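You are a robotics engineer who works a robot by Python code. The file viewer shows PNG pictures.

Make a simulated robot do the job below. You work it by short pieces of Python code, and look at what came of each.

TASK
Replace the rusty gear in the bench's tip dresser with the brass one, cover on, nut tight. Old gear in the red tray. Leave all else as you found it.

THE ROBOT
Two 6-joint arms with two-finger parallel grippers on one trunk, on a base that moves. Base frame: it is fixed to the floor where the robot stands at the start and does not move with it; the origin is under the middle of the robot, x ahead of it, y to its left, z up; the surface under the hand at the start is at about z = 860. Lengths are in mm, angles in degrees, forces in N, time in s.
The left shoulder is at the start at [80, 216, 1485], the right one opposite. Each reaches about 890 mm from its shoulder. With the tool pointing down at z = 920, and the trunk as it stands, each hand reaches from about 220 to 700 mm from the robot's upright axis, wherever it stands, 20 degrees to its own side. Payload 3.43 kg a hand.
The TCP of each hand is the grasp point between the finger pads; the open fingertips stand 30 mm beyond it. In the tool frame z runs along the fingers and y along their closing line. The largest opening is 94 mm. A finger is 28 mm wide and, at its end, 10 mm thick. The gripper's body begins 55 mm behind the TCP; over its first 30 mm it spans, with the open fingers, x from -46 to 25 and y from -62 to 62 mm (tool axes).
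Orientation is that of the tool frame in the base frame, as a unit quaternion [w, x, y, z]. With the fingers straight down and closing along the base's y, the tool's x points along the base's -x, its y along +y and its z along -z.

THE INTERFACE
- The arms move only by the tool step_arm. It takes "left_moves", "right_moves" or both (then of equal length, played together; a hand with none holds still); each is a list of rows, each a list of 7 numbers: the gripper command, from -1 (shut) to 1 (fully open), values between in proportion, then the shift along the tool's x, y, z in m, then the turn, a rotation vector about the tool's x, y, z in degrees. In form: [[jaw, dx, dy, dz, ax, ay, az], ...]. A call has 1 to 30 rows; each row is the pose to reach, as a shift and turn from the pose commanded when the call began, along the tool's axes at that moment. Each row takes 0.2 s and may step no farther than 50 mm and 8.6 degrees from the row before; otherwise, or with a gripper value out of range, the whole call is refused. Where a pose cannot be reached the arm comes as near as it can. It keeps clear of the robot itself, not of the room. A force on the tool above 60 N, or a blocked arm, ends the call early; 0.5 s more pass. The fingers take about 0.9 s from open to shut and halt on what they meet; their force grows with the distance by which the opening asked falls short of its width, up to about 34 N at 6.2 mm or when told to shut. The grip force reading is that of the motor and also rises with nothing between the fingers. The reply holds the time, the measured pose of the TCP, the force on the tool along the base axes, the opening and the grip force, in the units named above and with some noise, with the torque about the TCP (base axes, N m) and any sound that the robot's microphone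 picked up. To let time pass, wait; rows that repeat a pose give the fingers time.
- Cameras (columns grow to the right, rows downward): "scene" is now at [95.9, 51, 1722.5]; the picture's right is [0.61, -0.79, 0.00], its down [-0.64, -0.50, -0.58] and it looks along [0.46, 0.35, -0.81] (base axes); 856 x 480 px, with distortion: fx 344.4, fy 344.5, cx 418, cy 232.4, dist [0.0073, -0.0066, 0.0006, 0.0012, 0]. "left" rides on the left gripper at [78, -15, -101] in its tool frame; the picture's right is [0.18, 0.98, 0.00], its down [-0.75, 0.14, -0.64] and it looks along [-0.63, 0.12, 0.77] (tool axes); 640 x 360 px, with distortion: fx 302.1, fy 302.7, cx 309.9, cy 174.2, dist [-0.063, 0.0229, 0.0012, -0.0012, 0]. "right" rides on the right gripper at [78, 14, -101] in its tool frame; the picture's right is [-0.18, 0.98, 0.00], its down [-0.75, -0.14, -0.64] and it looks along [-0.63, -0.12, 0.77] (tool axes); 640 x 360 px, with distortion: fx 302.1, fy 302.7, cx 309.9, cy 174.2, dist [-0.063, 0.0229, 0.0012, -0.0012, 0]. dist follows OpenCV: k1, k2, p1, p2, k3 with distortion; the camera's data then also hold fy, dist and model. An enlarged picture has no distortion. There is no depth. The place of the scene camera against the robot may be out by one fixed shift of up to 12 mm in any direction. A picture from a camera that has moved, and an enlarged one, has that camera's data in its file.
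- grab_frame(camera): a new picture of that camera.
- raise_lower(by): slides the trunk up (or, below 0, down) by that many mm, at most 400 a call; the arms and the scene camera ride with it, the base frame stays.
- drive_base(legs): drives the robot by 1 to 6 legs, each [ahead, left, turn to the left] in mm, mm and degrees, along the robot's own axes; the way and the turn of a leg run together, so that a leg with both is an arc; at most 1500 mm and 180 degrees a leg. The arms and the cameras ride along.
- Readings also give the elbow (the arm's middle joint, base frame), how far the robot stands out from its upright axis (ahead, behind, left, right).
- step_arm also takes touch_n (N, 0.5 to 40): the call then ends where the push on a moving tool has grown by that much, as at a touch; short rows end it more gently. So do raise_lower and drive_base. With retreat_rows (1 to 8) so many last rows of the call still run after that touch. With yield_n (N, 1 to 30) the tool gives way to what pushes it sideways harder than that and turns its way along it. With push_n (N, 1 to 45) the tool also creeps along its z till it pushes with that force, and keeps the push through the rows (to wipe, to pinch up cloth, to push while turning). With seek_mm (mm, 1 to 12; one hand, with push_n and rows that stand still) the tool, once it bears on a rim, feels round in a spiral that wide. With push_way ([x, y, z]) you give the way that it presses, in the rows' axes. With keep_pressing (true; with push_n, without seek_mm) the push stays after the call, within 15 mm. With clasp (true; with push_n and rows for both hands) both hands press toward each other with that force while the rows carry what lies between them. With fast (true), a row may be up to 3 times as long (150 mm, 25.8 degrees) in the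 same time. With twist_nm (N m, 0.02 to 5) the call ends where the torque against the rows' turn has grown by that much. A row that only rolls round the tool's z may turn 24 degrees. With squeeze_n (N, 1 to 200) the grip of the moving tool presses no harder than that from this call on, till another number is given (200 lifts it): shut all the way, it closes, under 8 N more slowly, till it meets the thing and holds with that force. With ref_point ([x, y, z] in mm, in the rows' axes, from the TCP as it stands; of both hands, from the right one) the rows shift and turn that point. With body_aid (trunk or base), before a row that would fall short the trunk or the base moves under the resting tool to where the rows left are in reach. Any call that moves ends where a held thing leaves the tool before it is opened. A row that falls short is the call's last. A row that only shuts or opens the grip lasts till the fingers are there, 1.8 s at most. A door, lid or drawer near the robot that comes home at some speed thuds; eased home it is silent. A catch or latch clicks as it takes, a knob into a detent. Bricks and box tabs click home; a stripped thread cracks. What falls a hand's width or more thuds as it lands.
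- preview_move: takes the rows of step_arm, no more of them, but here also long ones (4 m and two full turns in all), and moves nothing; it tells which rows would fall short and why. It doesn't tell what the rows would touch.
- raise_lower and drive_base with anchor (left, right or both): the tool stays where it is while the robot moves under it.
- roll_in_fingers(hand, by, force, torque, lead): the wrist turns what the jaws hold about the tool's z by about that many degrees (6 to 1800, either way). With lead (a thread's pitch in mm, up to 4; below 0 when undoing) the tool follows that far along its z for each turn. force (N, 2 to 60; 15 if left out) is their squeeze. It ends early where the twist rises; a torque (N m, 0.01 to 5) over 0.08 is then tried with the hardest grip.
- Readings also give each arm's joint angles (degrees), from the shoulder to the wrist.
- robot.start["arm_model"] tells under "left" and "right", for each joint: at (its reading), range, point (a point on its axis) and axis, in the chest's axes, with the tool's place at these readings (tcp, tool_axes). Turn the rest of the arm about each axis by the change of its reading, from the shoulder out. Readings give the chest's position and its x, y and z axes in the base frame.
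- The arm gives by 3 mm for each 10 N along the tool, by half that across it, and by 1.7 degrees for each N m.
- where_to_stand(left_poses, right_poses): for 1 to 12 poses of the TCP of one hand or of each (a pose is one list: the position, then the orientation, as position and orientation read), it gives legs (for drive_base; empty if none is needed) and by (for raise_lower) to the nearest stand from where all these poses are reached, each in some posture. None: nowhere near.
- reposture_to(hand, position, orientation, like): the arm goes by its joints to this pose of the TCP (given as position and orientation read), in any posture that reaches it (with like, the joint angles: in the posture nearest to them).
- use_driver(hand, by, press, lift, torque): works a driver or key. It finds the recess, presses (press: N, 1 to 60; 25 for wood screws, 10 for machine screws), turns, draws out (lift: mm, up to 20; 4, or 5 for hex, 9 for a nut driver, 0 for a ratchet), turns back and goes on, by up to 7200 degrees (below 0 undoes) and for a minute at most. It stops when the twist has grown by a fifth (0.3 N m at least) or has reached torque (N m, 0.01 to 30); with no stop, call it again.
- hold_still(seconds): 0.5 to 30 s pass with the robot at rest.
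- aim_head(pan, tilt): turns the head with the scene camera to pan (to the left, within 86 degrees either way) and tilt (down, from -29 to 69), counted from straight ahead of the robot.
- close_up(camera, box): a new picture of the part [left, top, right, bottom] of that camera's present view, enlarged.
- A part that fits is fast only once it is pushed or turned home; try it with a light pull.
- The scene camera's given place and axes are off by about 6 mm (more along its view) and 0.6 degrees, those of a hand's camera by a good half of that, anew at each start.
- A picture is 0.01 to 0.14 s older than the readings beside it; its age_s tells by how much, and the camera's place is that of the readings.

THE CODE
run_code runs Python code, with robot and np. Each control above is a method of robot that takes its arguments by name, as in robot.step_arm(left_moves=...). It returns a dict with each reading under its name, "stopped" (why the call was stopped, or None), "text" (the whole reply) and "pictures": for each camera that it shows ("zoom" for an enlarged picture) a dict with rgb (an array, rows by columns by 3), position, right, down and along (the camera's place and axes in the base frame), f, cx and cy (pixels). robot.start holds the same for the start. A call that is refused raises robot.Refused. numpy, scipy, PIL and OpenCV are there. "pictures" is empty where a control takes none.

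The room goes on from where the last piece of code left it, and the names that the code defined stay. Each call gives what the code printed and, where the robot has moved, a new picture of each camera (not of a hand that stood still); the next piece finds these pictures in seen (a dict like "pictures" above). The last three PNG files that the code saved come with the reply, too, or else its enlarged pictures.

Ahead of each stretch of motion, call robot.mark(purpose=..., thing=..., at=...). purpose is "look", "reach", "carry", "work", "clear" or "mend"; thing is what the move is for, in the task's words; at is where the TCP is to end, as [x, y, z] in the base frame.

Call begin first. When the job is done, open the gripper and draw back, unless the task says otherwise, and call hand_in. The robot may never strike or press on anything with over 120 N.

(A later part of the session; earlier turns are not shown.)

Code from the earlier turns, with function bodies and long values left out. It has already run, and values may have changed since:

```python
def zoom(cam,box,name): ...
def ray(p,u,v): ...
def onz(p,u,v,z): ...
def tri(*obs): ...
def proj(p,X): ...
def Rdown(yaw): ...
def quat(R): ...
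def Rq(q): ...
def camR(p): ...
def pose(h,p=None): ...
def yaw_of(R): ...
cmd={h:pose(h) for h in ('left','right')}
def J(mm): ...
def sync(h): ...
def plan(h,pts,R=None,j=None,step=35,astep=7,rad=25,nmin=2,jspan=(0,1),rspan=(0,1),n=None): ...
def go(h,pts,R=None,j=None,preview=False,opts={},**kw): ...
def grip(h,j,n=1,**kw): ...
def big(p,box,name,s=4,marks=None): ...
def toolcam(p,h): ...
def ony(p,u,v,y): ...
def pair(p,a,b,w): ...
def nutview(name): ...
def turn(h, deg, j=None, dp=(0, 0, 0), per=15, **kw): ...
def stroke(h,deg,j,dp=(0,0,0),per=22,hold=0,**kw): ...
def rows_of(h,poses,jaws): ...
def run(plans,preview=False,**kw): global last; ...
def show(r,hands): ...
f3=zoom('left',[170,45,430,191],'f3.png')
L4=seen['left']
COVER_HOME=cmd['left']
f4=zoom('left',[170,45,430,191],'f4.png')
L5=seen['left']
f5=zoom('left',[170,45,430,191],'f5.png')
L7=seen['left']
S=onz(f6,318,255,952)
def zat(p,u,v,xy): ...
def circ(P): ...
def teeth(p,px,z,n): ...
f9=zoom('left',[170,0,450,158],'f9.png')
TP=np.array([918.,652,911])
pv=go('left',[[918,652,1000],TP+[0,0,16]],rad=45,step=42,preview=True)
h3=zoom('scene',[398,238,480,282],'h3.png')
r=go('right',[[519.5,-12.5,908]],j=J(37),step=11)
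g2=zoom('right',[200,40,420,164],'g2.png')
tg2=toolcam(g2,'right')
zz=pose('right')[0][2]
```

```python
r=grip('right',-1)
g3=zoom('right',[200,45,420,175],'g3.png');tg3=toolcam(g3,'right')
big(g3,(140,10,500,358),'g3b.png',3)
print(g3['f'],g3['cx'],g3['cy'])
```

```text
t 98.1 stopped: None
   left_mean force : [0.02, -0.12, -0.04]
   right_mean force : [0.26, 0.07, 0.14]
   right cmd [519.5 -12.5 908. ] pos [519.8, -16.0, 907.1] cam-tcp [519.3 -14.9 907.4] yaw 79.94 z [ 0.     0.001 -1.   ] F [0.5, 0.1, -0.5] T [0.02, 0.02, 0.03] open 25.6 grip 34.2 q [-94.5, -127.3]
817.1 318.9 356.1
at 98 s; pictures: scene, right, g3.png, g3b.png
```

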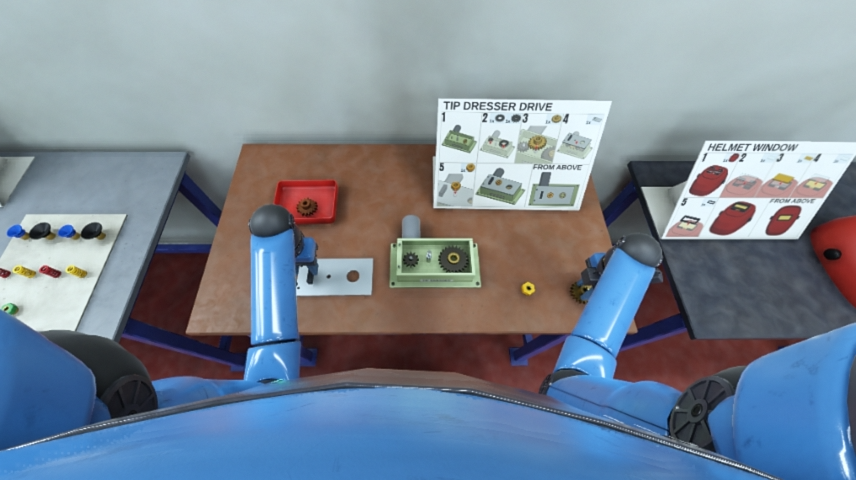

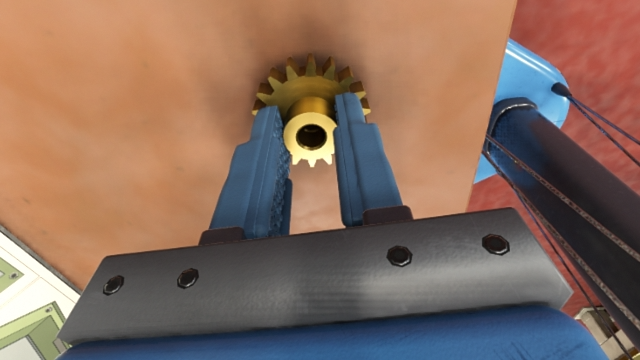

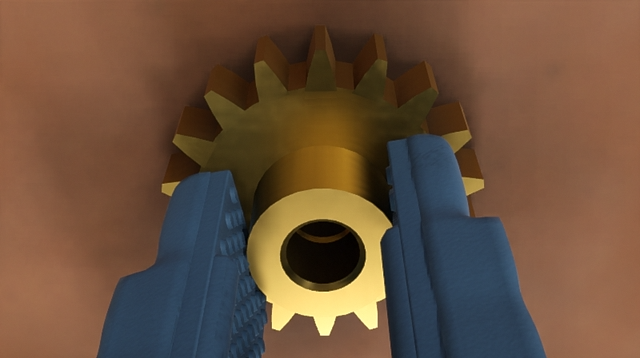

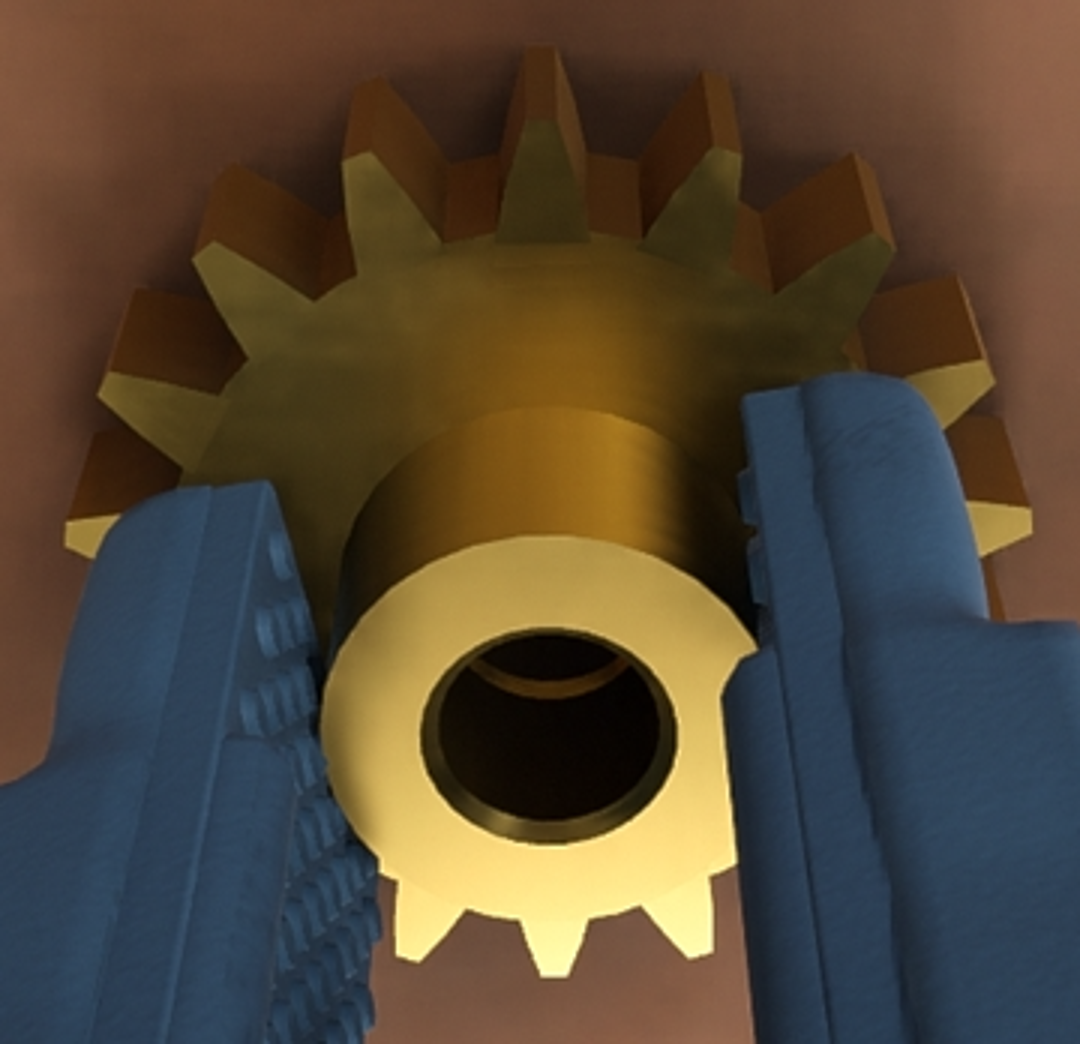

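```python
px=[(140+u/3-.33,10+v/3-.33) for u,v in [(66,535),(102,384),(205,250),(357,157),(541,121),(724,151),(884,240),(990,371),(1031,520),(700,956),(555,977),(409,960)]]
for z in (30,32,34): print(z,teeth(tg3,px,z,18))
print(teeth(g3,px,875,18),onz(tg3,323,255,17.4))
robot.mark(purpose='carry',thing='brass gear',at=[674.7,353,942])
pts=[[519.5,-12.5,1012],[674.6,352.8,1010]]
pv=go('right',pts,Rdown(78.3),rad=70,step=42,preview=True)
if 'every row' in pv['text']:
    r=go('right',pts,Rdown(78.3),rad=70,step=42)
g4=zoom('right',[170,0,450,175],'g4.png')
g5=zoom('scene',[385,220,490,295],'g5.png')
```

```text
30 (array([4.193, 1.278]), np.float64(29.038477530341293), np.float64(9.677904809430375))
32 (array([3.06 , 1.076]), np.float64(29.48249094823641), np.float64(9.677904809430325))
34 (array([1.927, 0.874]), np.float64(29.92650436613154), np.float64(9.677904809430329))
(array([517.795, -17.496]), np.float64(29.581570285098664), np.float64(10.265682274364305)) [ 2.854  1.065 17.4  ]
every row is in reach
t 101.9 stopped: None
   right cmd [ 674.6  352.8 1010. ] pos [675.1, 350.0, 1010.0] cam-tcp [ 675.5  351.4 1009.2] yaw 78.52 z [-0.001 -0.003 -1.   ] F [0.2, 0.3, -2.9] T [0.03, -0.01, -0.01] open 25.6 grip 34.3 q [-110.8, -65.9]
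at 102 s; pictures: scene, right, g4.png, g5.png
```

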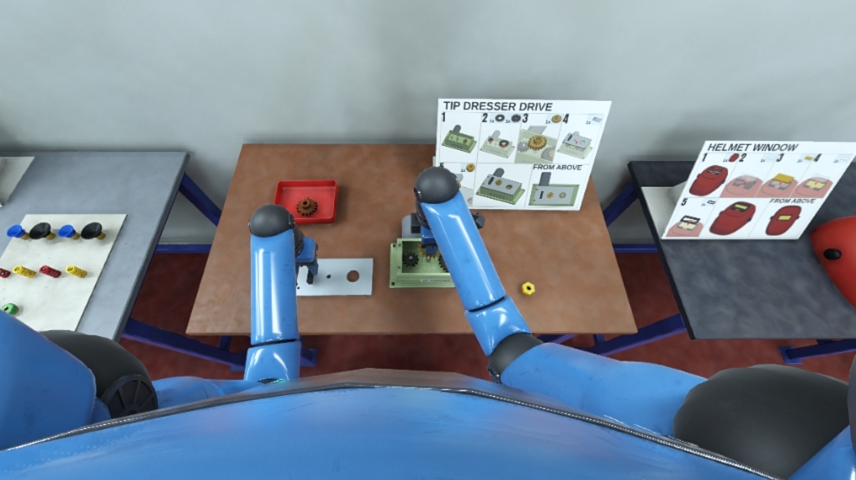

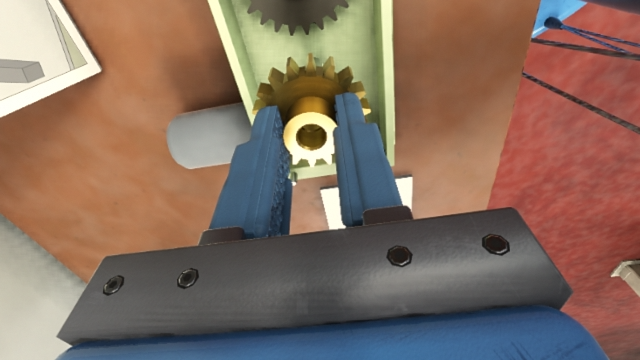

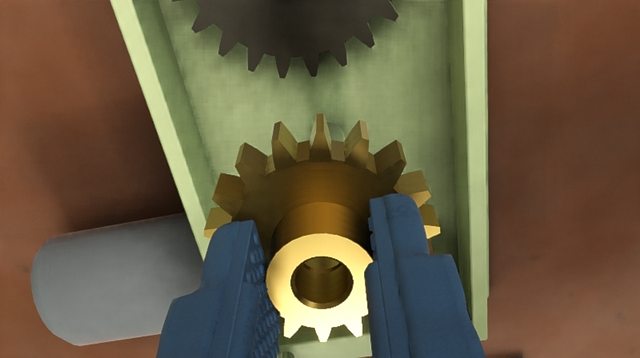

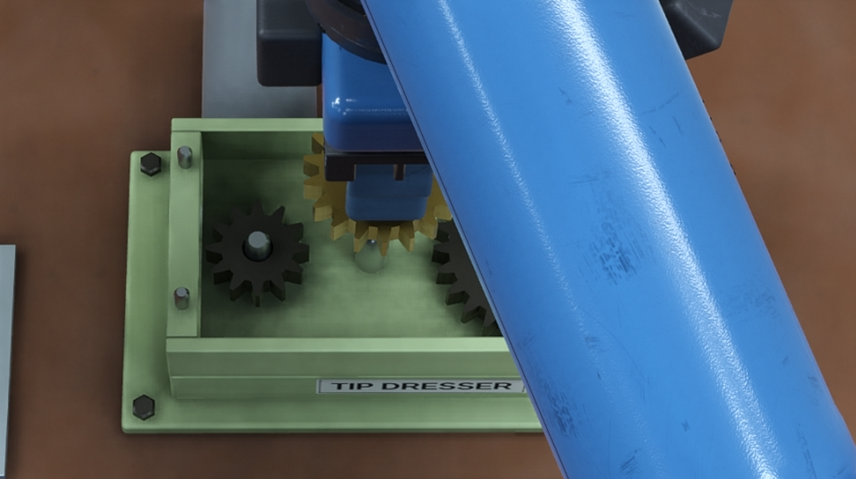

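```python
R10=seen['right']
g6=zoom('right',[240,0,380,79],'g6.png')
g7=zoom('right',[200,45,420,175],'g7.png')
tg4=toolcam(g4,'right');tg6=toolcam(g6,'right')
zz=pose('right')[0][2]
a=np.linspace(0,2*np.pi,24,endpoint=False)
big(g6,(0,0,640,358),'g6b.png',2,proj(tg6,np.c_[3.0+5.4*np.cos(a),1.07+5.4*np.sin(a),np.full(24,zz-898)]))
print(teeth(tg4,[(194,31),(221,55),(250,71),(283,78),(314,76),(345,65),(373,45),(396,18)],zz-909.5,24))
print('left model',teeth(f9,[(232,102),(232,143),(224,68),(207,30),(170,232),(138,239),(107,237),(76,228),(46,213),(20,191)],909.5,24),onz(f9,98,126,918),onz(f9,455,197,918))
print('scene model',teeth(h3,[(420,234),(425,193),(441,156),(464,125),(497,102),(533,88),(572,83),(612,88),(650,102),(684,125),(711,157),(729,193),(737,233)],909.5,24),onz(h3,326,155,952),teeth(h3,[(135,150),(176,160),(207,189),(218,229),(94,160),(63,189),(51,229)],909.5,12))
```

```text
(array([63.787,  3.04 ]), np.float64(37.7840748754359), np.float64(14.803432510166276))
left model (array([655.522, 287.415]), np.float64(38.928450402149), np.float64(4.658322236591899)) [655.641 288.112 918.   ] [677.528 391.81  918.   ]
scene model (array([671.854, 306.919]), np.float64(38.265301186920794), np.float64(3.1821745250013436)) [683.689 368.489 952.   ] (array([693.455, 412.733]), np.float64(20.253797086697958), np.float64(18.467013440377784))
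at 102 s; pictures: g6.png, g7.png, g6b.png
```

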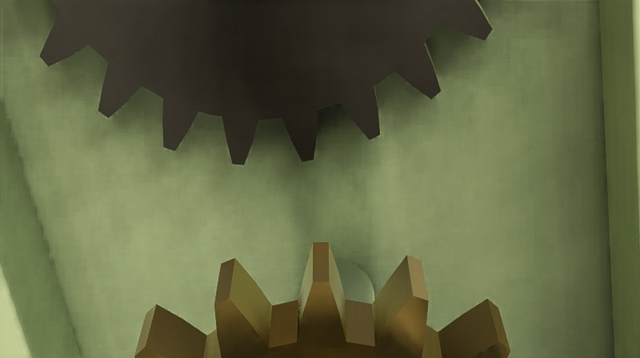

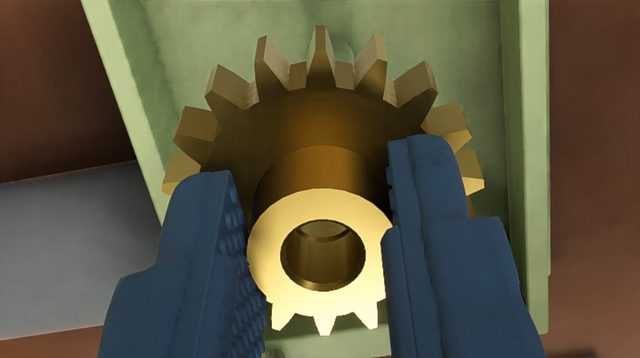

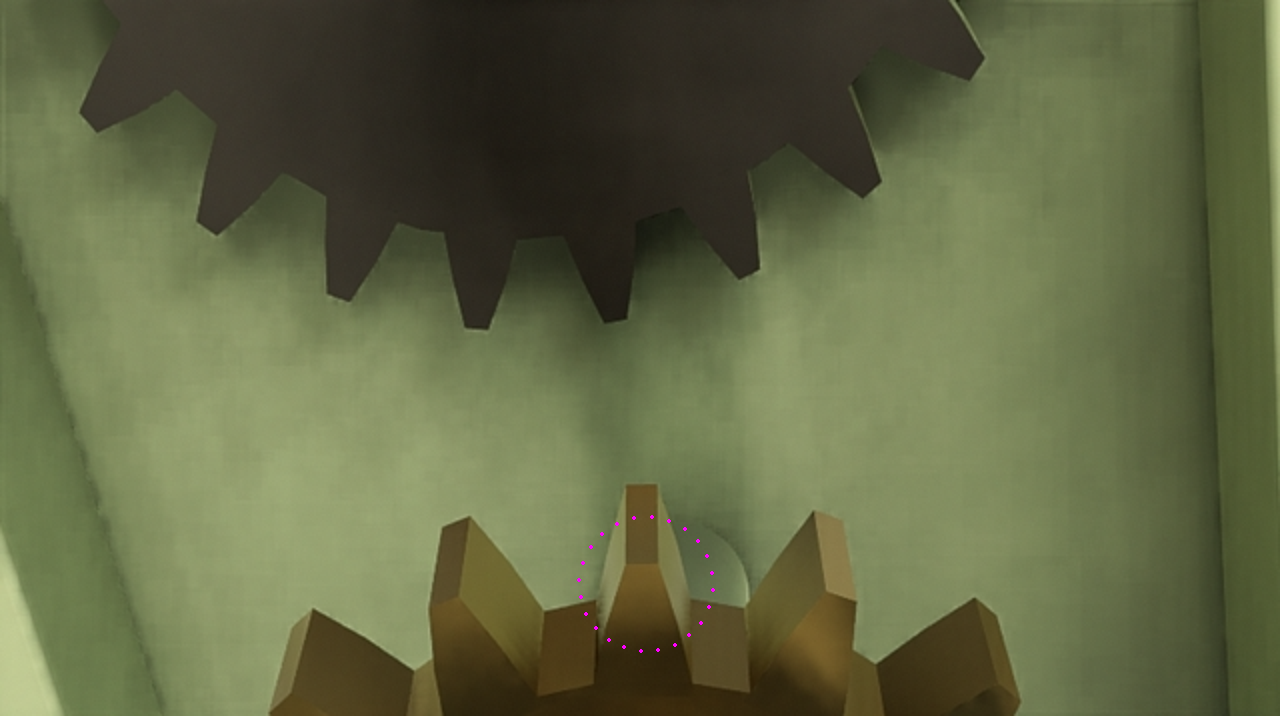

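```python
p0=cmd['right'][0];p1=p0+[-1.5,1.1,0]
zs=[1007,1003,999,996,993,990,986,981,976,971,966,962,959]
poses=[(np.r_[(p0+(p1-p0)*min(1,(i+1)/2))[:2],z],cmd['right'][1]) for i,z in enumerate(zs)]
r=run({'right':(poses,[-1]*len(poses))},touch_n=6)
g8=zoom('right',[170,0,450,200],'g8.png')
```

```text
t 104.9 stopped: None
   right cmd [673.1 353.9 959. ] pos [673.7, 351.2, 958.9] cam-tcp [674.6 352.  959.3] yaw 78.42 z [ 0.003 -0.002 -1.   ] F [1.9, 0.7, -1.5] T [0.09, -0.08, 0.01] open 25.6 grip 33.9 q [-101.9, -65.6]
at 105 s; pictures: scene, right, g8.png
```

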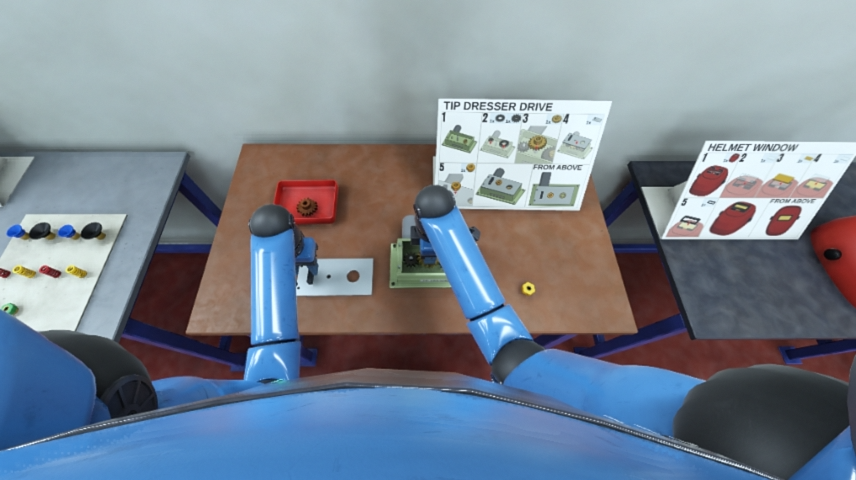

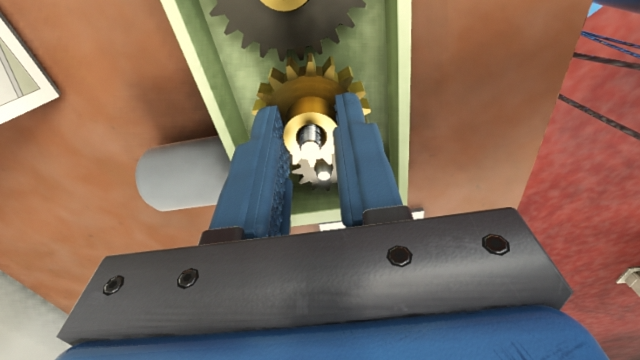

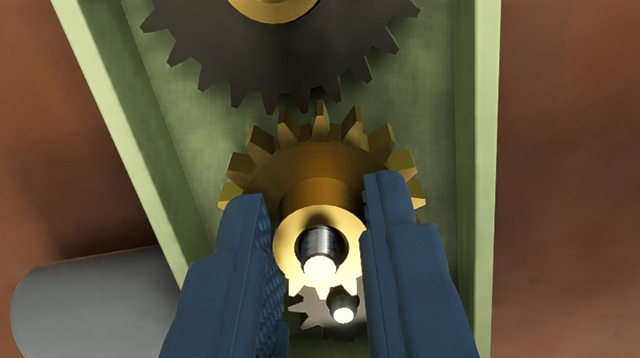

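```python
p0=cmd['right'][0]
r=go('right',[[p0[0]+0.4,p0[1]+0.1,935]],step=3,opts=dict(touch_n=7))
g9=zoom('right',[200,30,420,205],'g9.png')
g10=zoom('scene',[398,238,480,282],'g10.png')
```

```text
t 107.5 stopped: stopped in row 10 (right hand): the force on the tool changed by as much as was asked; the commanded pose now lies on the row's line, as far along as the tool got
   right cmd [673.4 354.  941.6] pos [674.5, 352.6, 941.6] cam-tcp [674.9 353.  941.8] yaw 78.49 z [ 0.002 -0.002 -1.   ] F [0.5, -0.3, -2.1] T [-0.02, -0.01, -0.04] open 25.6 grip 34.1 q [-98.9, -65.5]
at 107 s; pictures: scene, right, g9.png, g10.png
```

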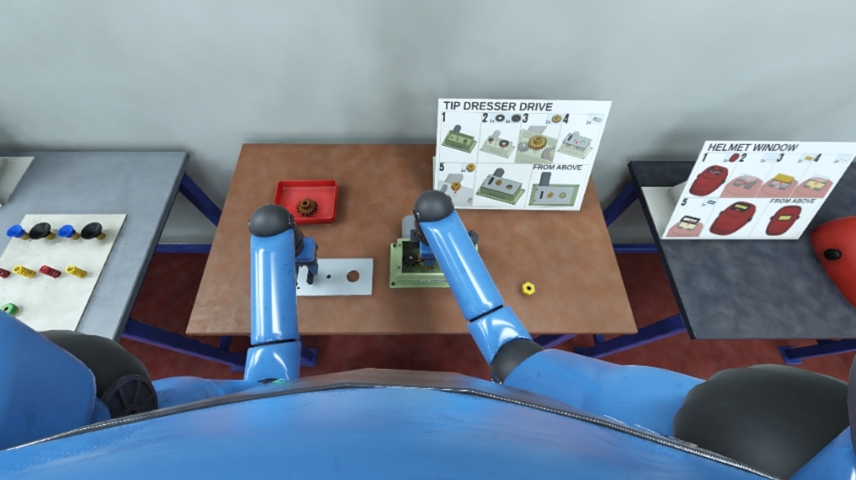

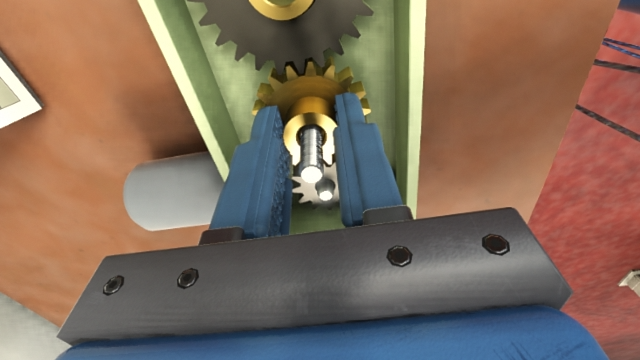

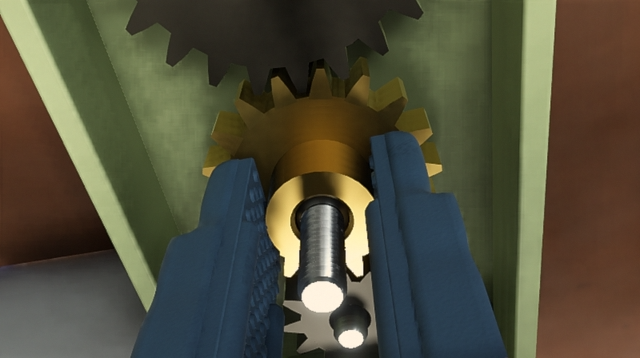

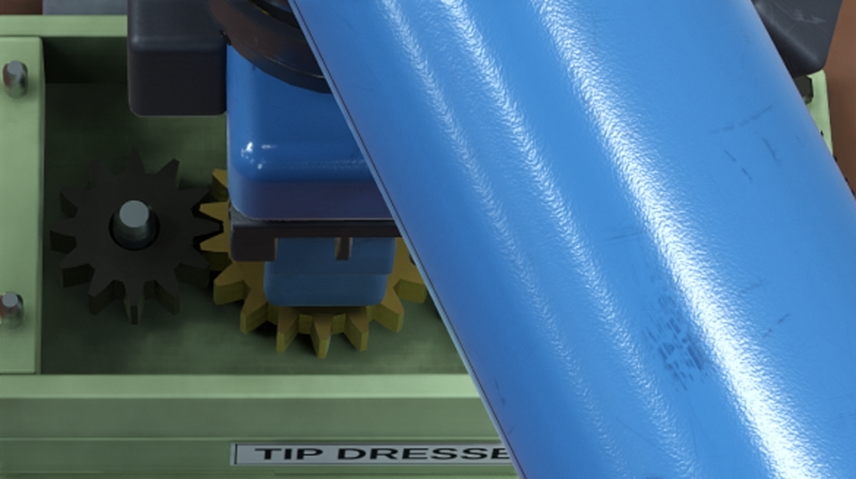

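```python
robot.mark(purpose='clear',thing='brass gear',at=[556,121,935])
r=grip('right',J(41))
p0=cmd['right'][0]
r=go('right',[[p0[0],p0[1],1008],[575,160,995],[556,121,935]],Rdown(110),rad=22,step=42,rspan=(0.2,1))
h5=zoom('scene',[398,238,480,282],'h5.png')
f10=zoom('left',[170,20,430,166],'f10.png')
```

```text
t 108.0 stopped: None
   left_mean force : [0.12, -0.35, -0.15]
   right_mean force : [-0.03, 0.2, -0.52]
   right cmd [673.4 354.  941.6] pos [674.5, 352.6, 941.4] cam-tcp [674.9 353.  941.6] yaw 78.48 z [ 0.002 -0.002 -1.   ] F [0.2, -0.5, 0.0] T [-0.01, 0.0, -0.03] open 40.6 grip 0.2 q [-98.8, -65.6]
t 110.7 stopped: None
   right cmd [556. 121. 935.] pos [554.4, 118.2, 935.0] cam-tcp [553.9 118.4 934.3] yaw 110.03 z [ 0.005 -0.001 -1.   ] F [0.5, 0.3, 0.0] T [-0.04, 0.0, 0.01] open 40.6 grip 0.0 q [-99.9, -136.0]
at 111 s; pictures: scene, right, h5.png, f10.png
```

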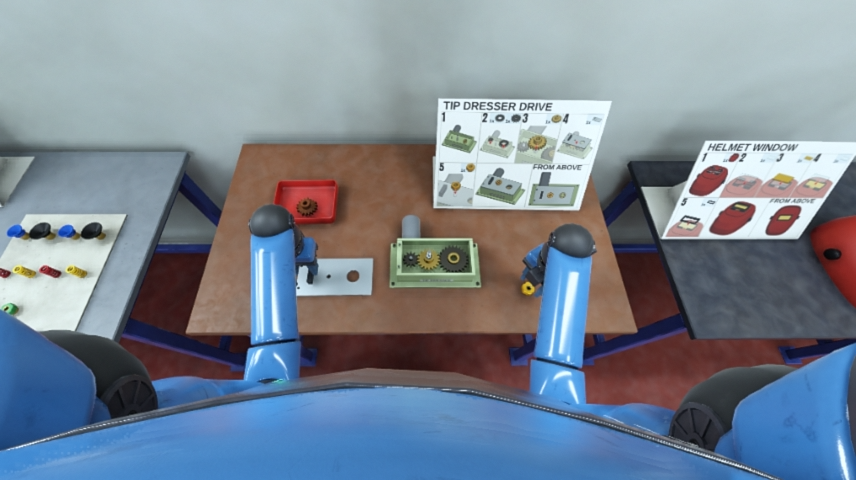

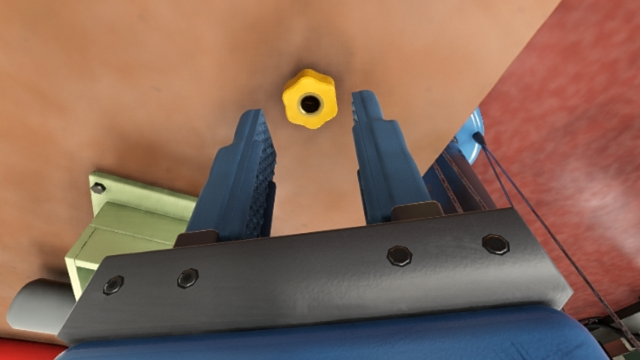

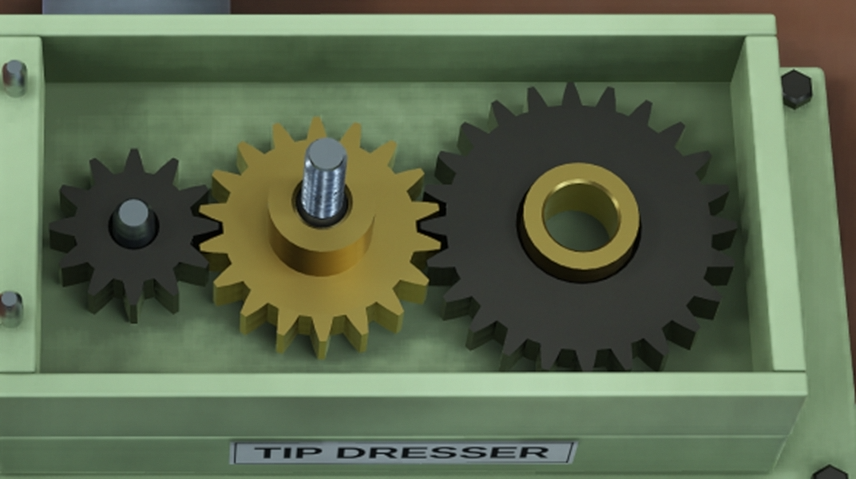

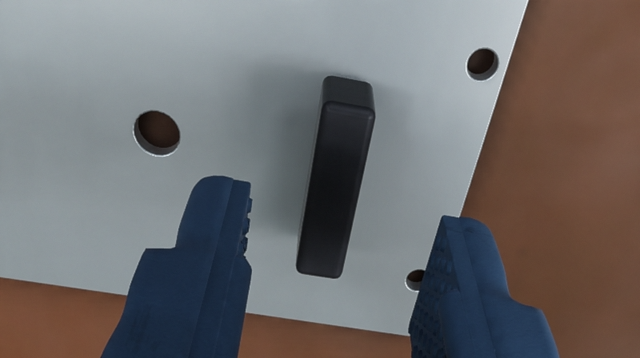

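```python
tf10=toolcam(f10,'left');tf4=toolcam(f4,'left');tf5=toolcam(f5,'left')
zz=pose('left')[0][2]
print('now',onz(tf10,157,133,zz-869),onz(tf10,482,64,zz-869),'ref',onz(tf4,123.5,143,30.7),onz(tf4,521,65,30.7),'released',onz(tf5,122.5,147,30.7),onz(tf5,520,68,30.7))
robot.mark(purpose='reach',thing='cover',at=[705,655,901])
r=go('left',[[705.3,655,900.7]],j=J(28),step=12)
f11=zoom('left',[170,45,430,191],'f11.png')
```

```text
now [  3.775 -46.746  71.698] [33.762 25.864 71.698] ref [  5.655 -45.036  30.7  ] [34.867 26.402 30.7  ] released [  4.747 -45.23   30.7  ] [34.299 26.405 30.7  ]
t 112.0 stopped: None
   left cmd [705.3 655.  900.7] pos [706.2, 658.5, 900.9] cam-tcp [707.7 656.7 900.7] yaw -11.39 z [ 0.001  0.003 -1.   ] F [0.2, -0.1, -0.5] T [0.03, 0.01, 0.01] open 28.2 grip 0.1 q [-94.1, -7.8]
at 112 s; pictures: scene, left, f11.png
```

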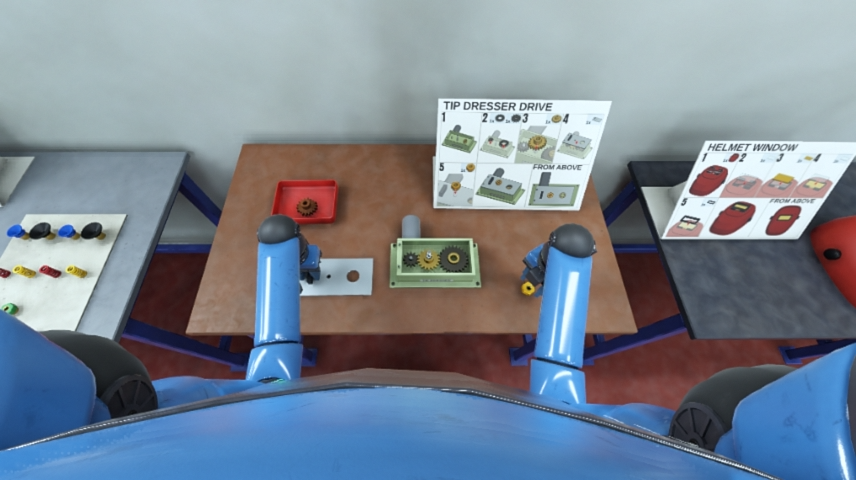

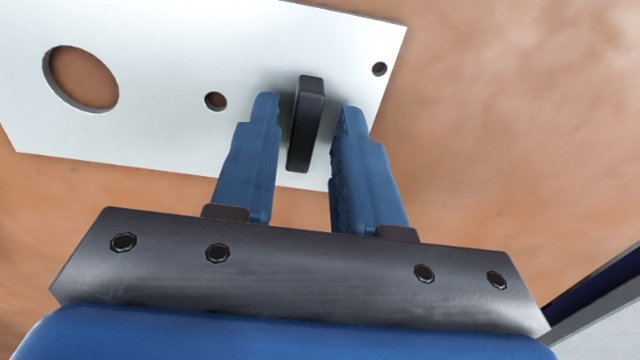

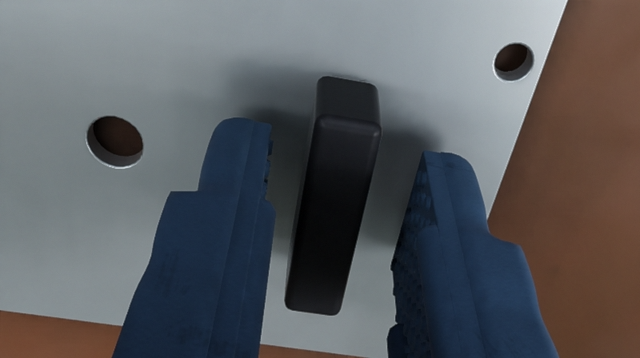

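```python
r=grip('left',-1)
if not r['stopped'] and 9<r['left_opening']<13:
    robot.mark(purpose='carry',thing='cover',at=[682.5,394.2,963])
    r=go('left',[[705.3,655,1003],COVER_HOME[0]+[0,0,34]],rad=45,step=40)
f12=zoom('left',[170,45,430,191],'f12.png')
f13=zoom('left',[290,0,440,85],'f13.png')
```

```text
t 112.8 stopped: None
   left_mean force : [-0.05, -0.11, 0.08]
   right_mean force : [0.07, -0.24, 0.14]
   left cmd [705.3 655.  900.7] pos [706.3, 658.0, 900.7] cam-tcp [705.9 657.1 900.8] yaw -11.22 z [ 0.002  0.002 -1.   ] F [0.2, -0.1, 0.1] T [0.09, 0.13, 0.03] open 11.8 grip 34.1 q [-94.0, -7.8]
t 115.7 stopped: None
   left cmd [ 682.5  394.2 1000. ] pos [685.7, 395.8, 1001.2] cam-tcp [686.6 396.6 999.6] yaw -11.26 z [ 0.001  0.007 -1.   ] F [0.5, 0.1, -2.8] T [0.16, -0.01, 0.01] open 11.8 grip 33.8 q [-109.4, 31.0]
at 116 s; pictures: scene, left, f12.png, f13.png
```

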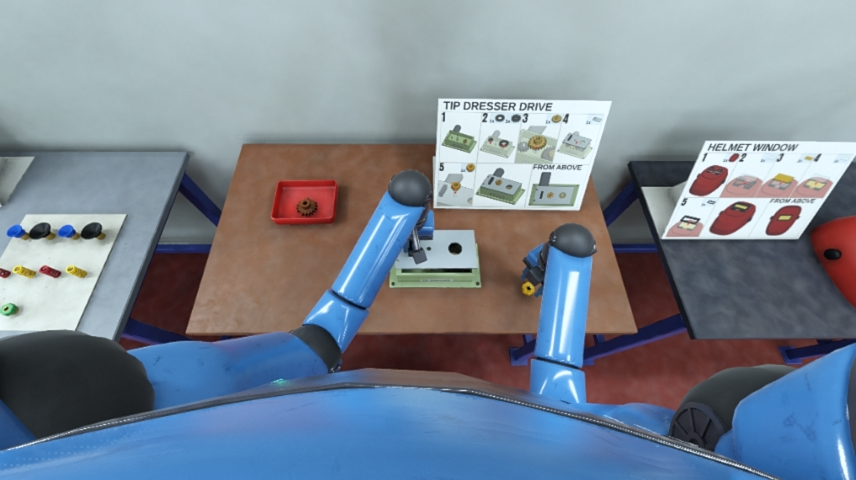

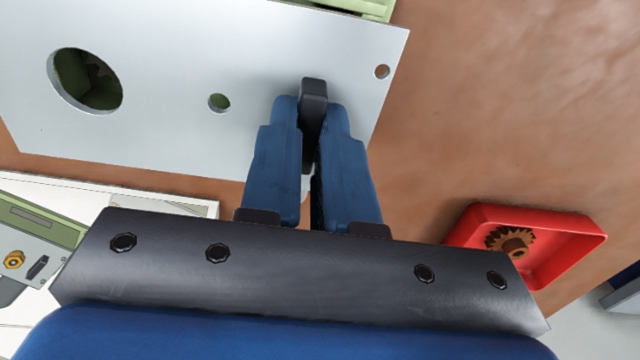

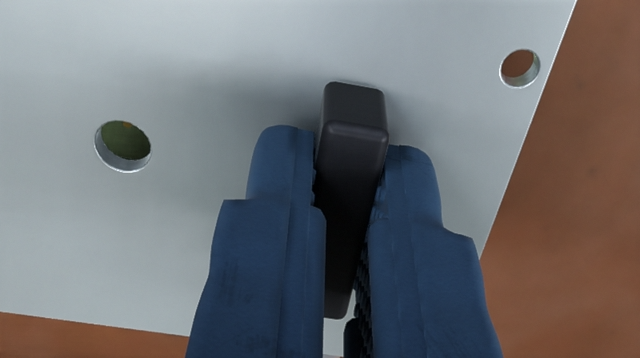

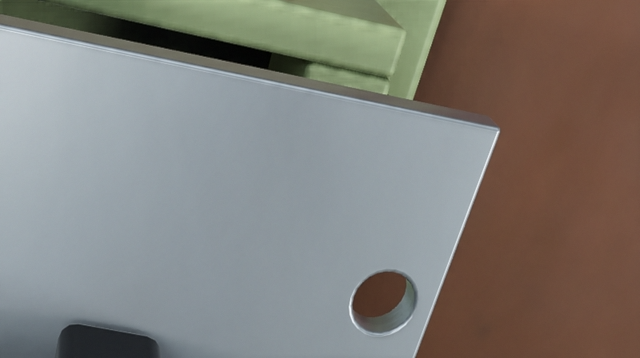

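```python
L11=seen['left'];zz=pose('left')[0][2]
hc=onz(f13,405,29,928.3);cc=onz(f13,499,129,zz-30.7);print(hc,cc,hc-cc)
e=onz(f13,255,0,928.3)-hc;e2=onz(f13,0,26,zz-30.7)-cc;print(np.degrees(np.arctan2(e[1],e[0])),np.degrees(np.arctan2(e2[1],e2[0])))
print('earlier: cover corner seated',onz(L4,410,28,931.5),'stud',onz(f3,98,196,952),'housing corner',onz(L7,466,32,928.3),'stud',S)
print('hole now',onz(f12,123,146.5,zz-30.7),'pin hole now',onz(f12,520,68,zz-30.7),'seated',onz(f3,123.5,143,931.5),onz(f3,521,65,931.5))
big(L5,(340,0,430,50),'k1.png',8);big(L11,(340,0,430,50),'k2.png',8)
k3=zoom('scene',[385,220,490,295],'k3.png')
```

```text
[638.97  437.203 928.3  ] [640.569 438.595 968.893] [ -1.599  -1.392 -40.593]
-100.04655632137867 -101.04846799753238
earlier: cover corner seated [637.741 436.335 931.5  ] stud [670.038 351.738 952.   ] housing corner [637.296 435.125 928.3  ] stud [669.639 350.52  952.   ]
hole now [672.888 353.613 968.893] pin hole now [658.222 429.466 968.893] seated [670.087 351.39  931.5  ] [655.607 427.256 931.5  ]
at 116 s; pictures: k1.png, k2.png, k3.png
```

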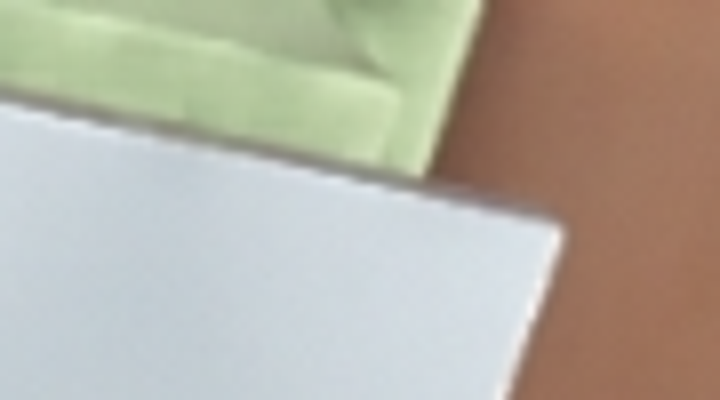

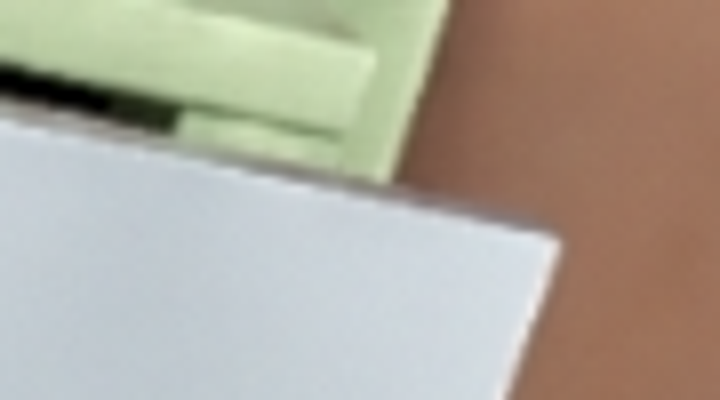

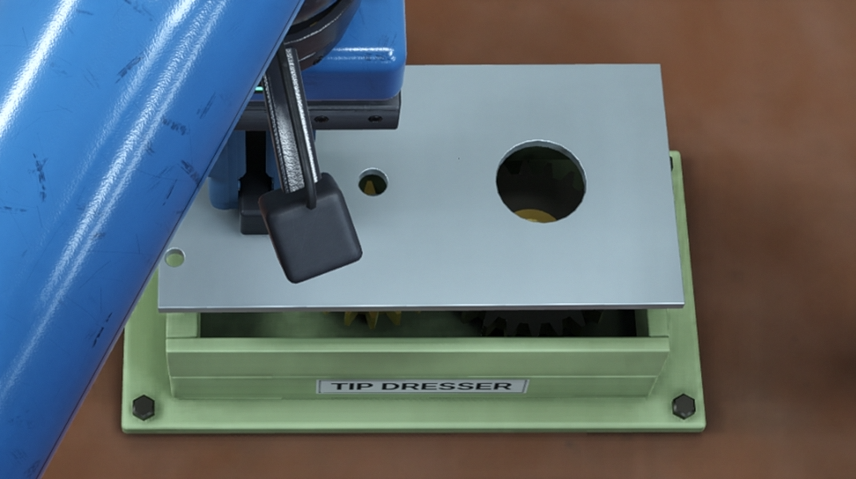

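```python
p0=cmd['left'][0]
r=go('left',[p0+[-2.0,-1.3,-11]],step=4,opts=dict(touch_n=5))
f14=zoom('left',[170,45,430,191],'f14.png')
f15=zoom('left',[185,80,255,125],'f15.png')
f16=zoom('left',[290,0,440,85],'f16.png')
```

```text
t 117.3 stopped: None
   left cmd [680.5 392.9 989. ] pos [682.7, 394.8, 988.4] cam-tcp [683.1 394.5 988.3] yaw -11.17 z [ 0.003  0.003 -1.   ] F [1.9, -0.3, -2.7] T [0.16, -0.02, 0.06] open 11.8 grip 34.4 q [-107.4, 31.6]
at 117 s; pictures: scene, left, f14.png, f15.png, f16.png
```

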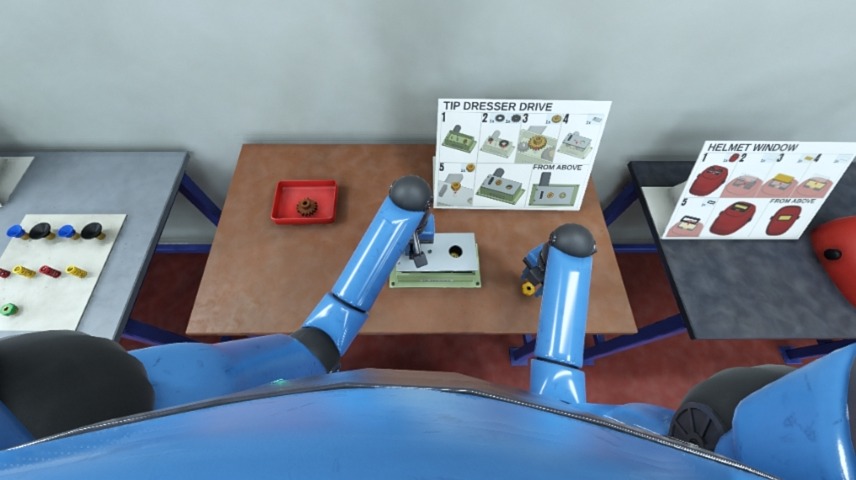

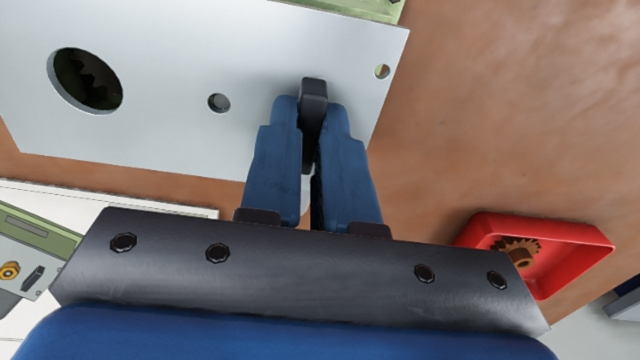

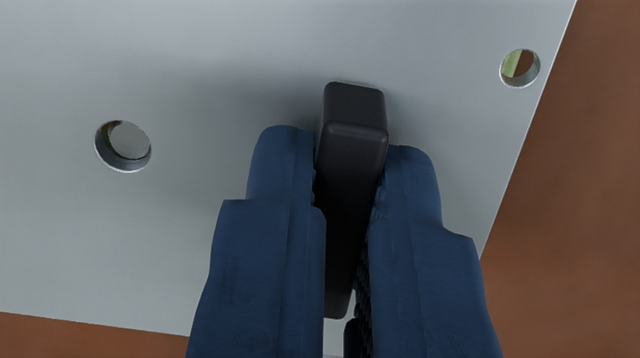

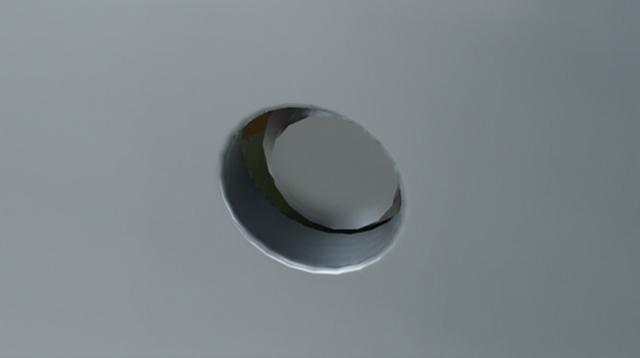

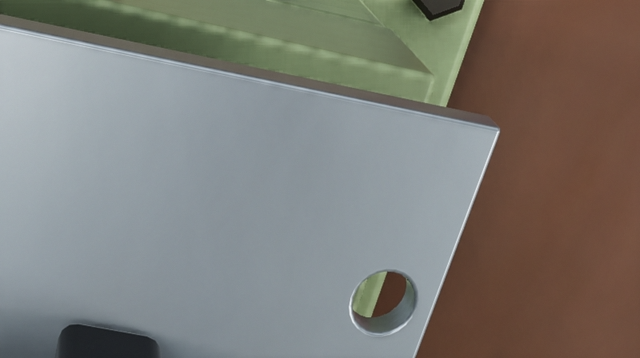

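```python
zz=pose('left')[0][2]
print(onz(f15,335,172,952)-onz(f15,313,189,zz-30.7))
print(onz(f16,433,73,928.3)-onz(f16,499,129,zz-30.7))
print(onz(f15,335,172,952),onz(f15,313,189,zz-30.7))
```

```text
[ 1.636 -0.212 -5.562]
[  1.117  -0.041 -29.262]
[671.169 351.197 952.   ] [669.533 351.409 957.562]
at 117 s; pictures: none, as the robot has not moved
```

```python
p0=cmd['left'][0];p1=p0+[1.1,-0.1,0]
zs=[987.5,985,982,979,976,973,970.5,968,966,964,962,960,958]
poses=[(np.r_[p1[:2],z],cmd['left'][1]) for z in zs]
r=run({'left':(poses,[-1]*len(poses))},touch_n=7)
f17=zoom('left',[170,45,430,191],'f17.png')
k4=zoom('scene',[385,220,490,295],'k4.png')
```

```text
t 119.5 stopped: stopped in row 8 (left hand): the force on the tool changed by as much as was asked; the commanded pose now lies on the row's line, as far along as the tool got
   left cmd [681.6 392.8 973.3] pos [684.0, 394.4, 973.9] cam-tcp [682.9 394.3 972.8] yaw -11.30 z [ 0.001  0.006 -1.   ] F [3.3, -0.8, -2.3] T [0.25, -0.05, 0.06] open 11.8 grip 33.5 q [-104.8, 31.6]
at 119 s; pictures: scene, left, f17.png, k4.png
```

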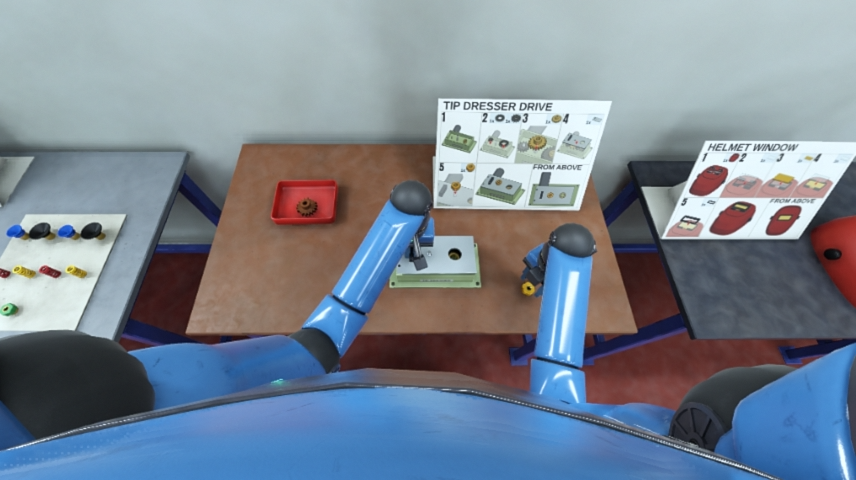

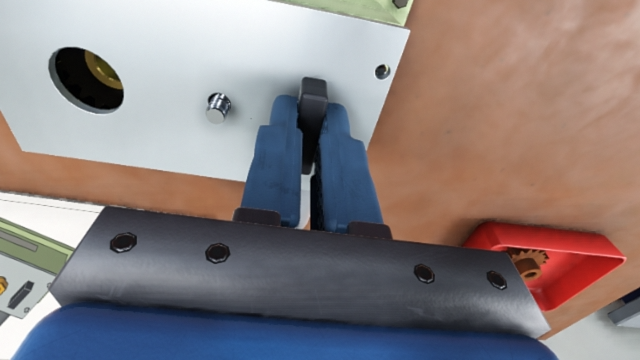

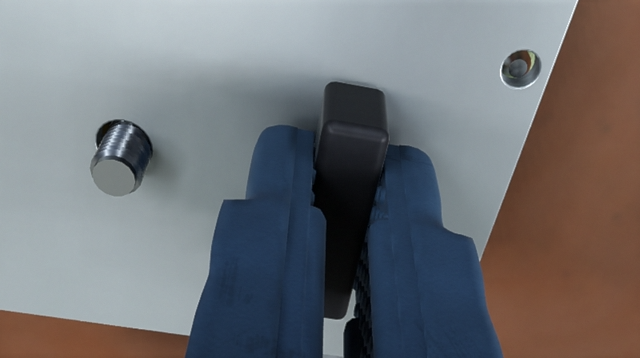

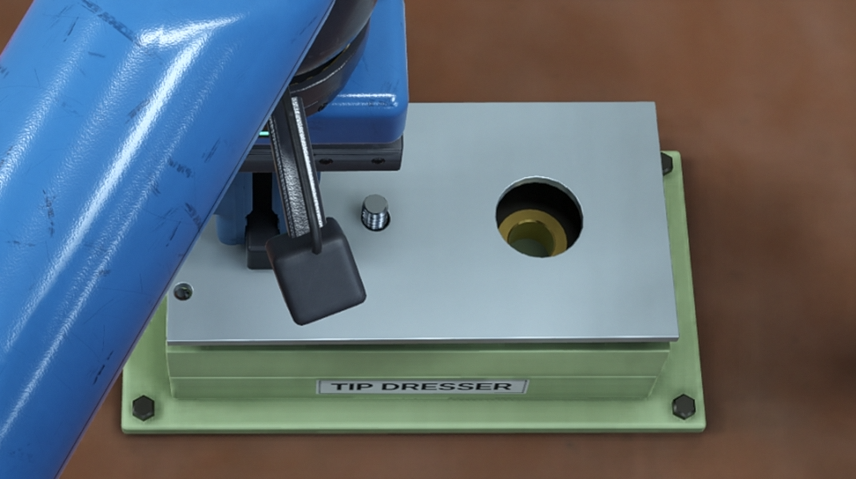

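```python
f18=zoom('left',[352,54,412,88],'f18.png')
f19=zoom('left',[185,80,255,130],'f19.png')
k5=zoom('scene',[396,250,446,280],'k5.png')
```

```text
at 119 s; pictures: f18.png, f19.png, k5.png
```

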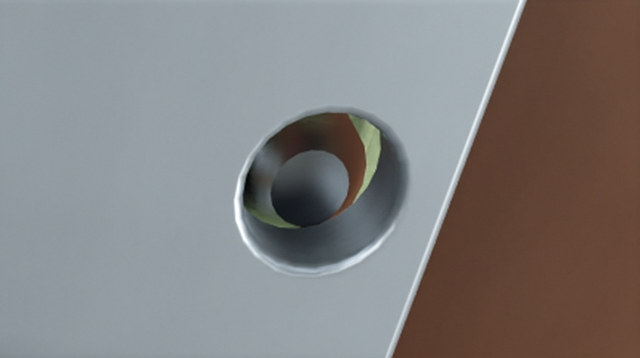

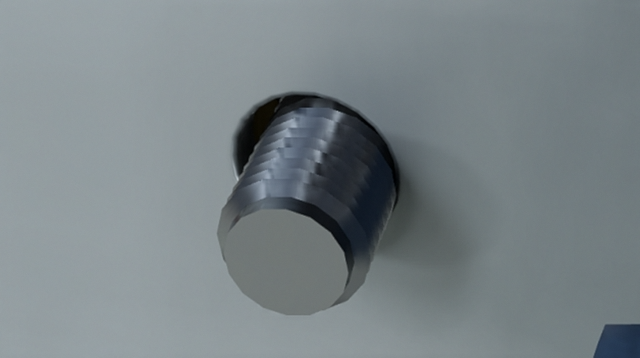

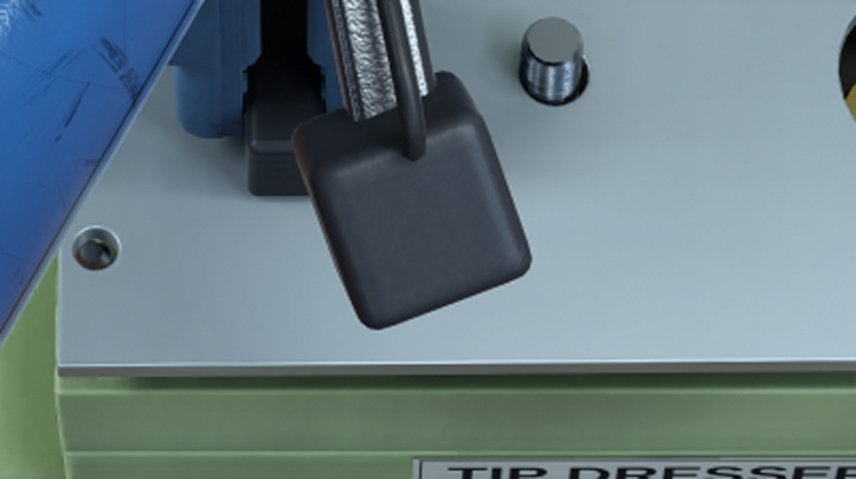

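```python
p0=cmd['left'][0];p1=p0+[1.6,0.1,0];Rn=Rdown(-11.85)
zs=[973,971.5,970,968,966,964,962,960,958]
poses=[(np.r_[p1[:2],z],Rn) for z in zs]
r=run({'left':(poses,[-1]*len(poses))},touch_n=8)
f20=zoom('left',[170,45,430,191],'f20.png')
k6=zoom('scene',[385,220,490,295],'k6.png')
```

```text
t 121.9 stopped: stopped in row 9 (left hand): the force on the tool changed by as much as was asked; the commanded pose now lies on the row's line, as far along as the tool got
   left cmd [683.2 392.9 962.9] pos [684.3, 396.2, 962.3] cam-tcp [684.4 394.  963.4] yaw -11.71 z [ 0.003 -0.003 -1.   ] F [-0.1, 0.4, -1.9] T [-0.02, 0.06, 0.03] open 11.8 grip 33.7 q [-102.6, 30.8]
at 122 s; pictures: scene, left, f20.png, k6.png
```

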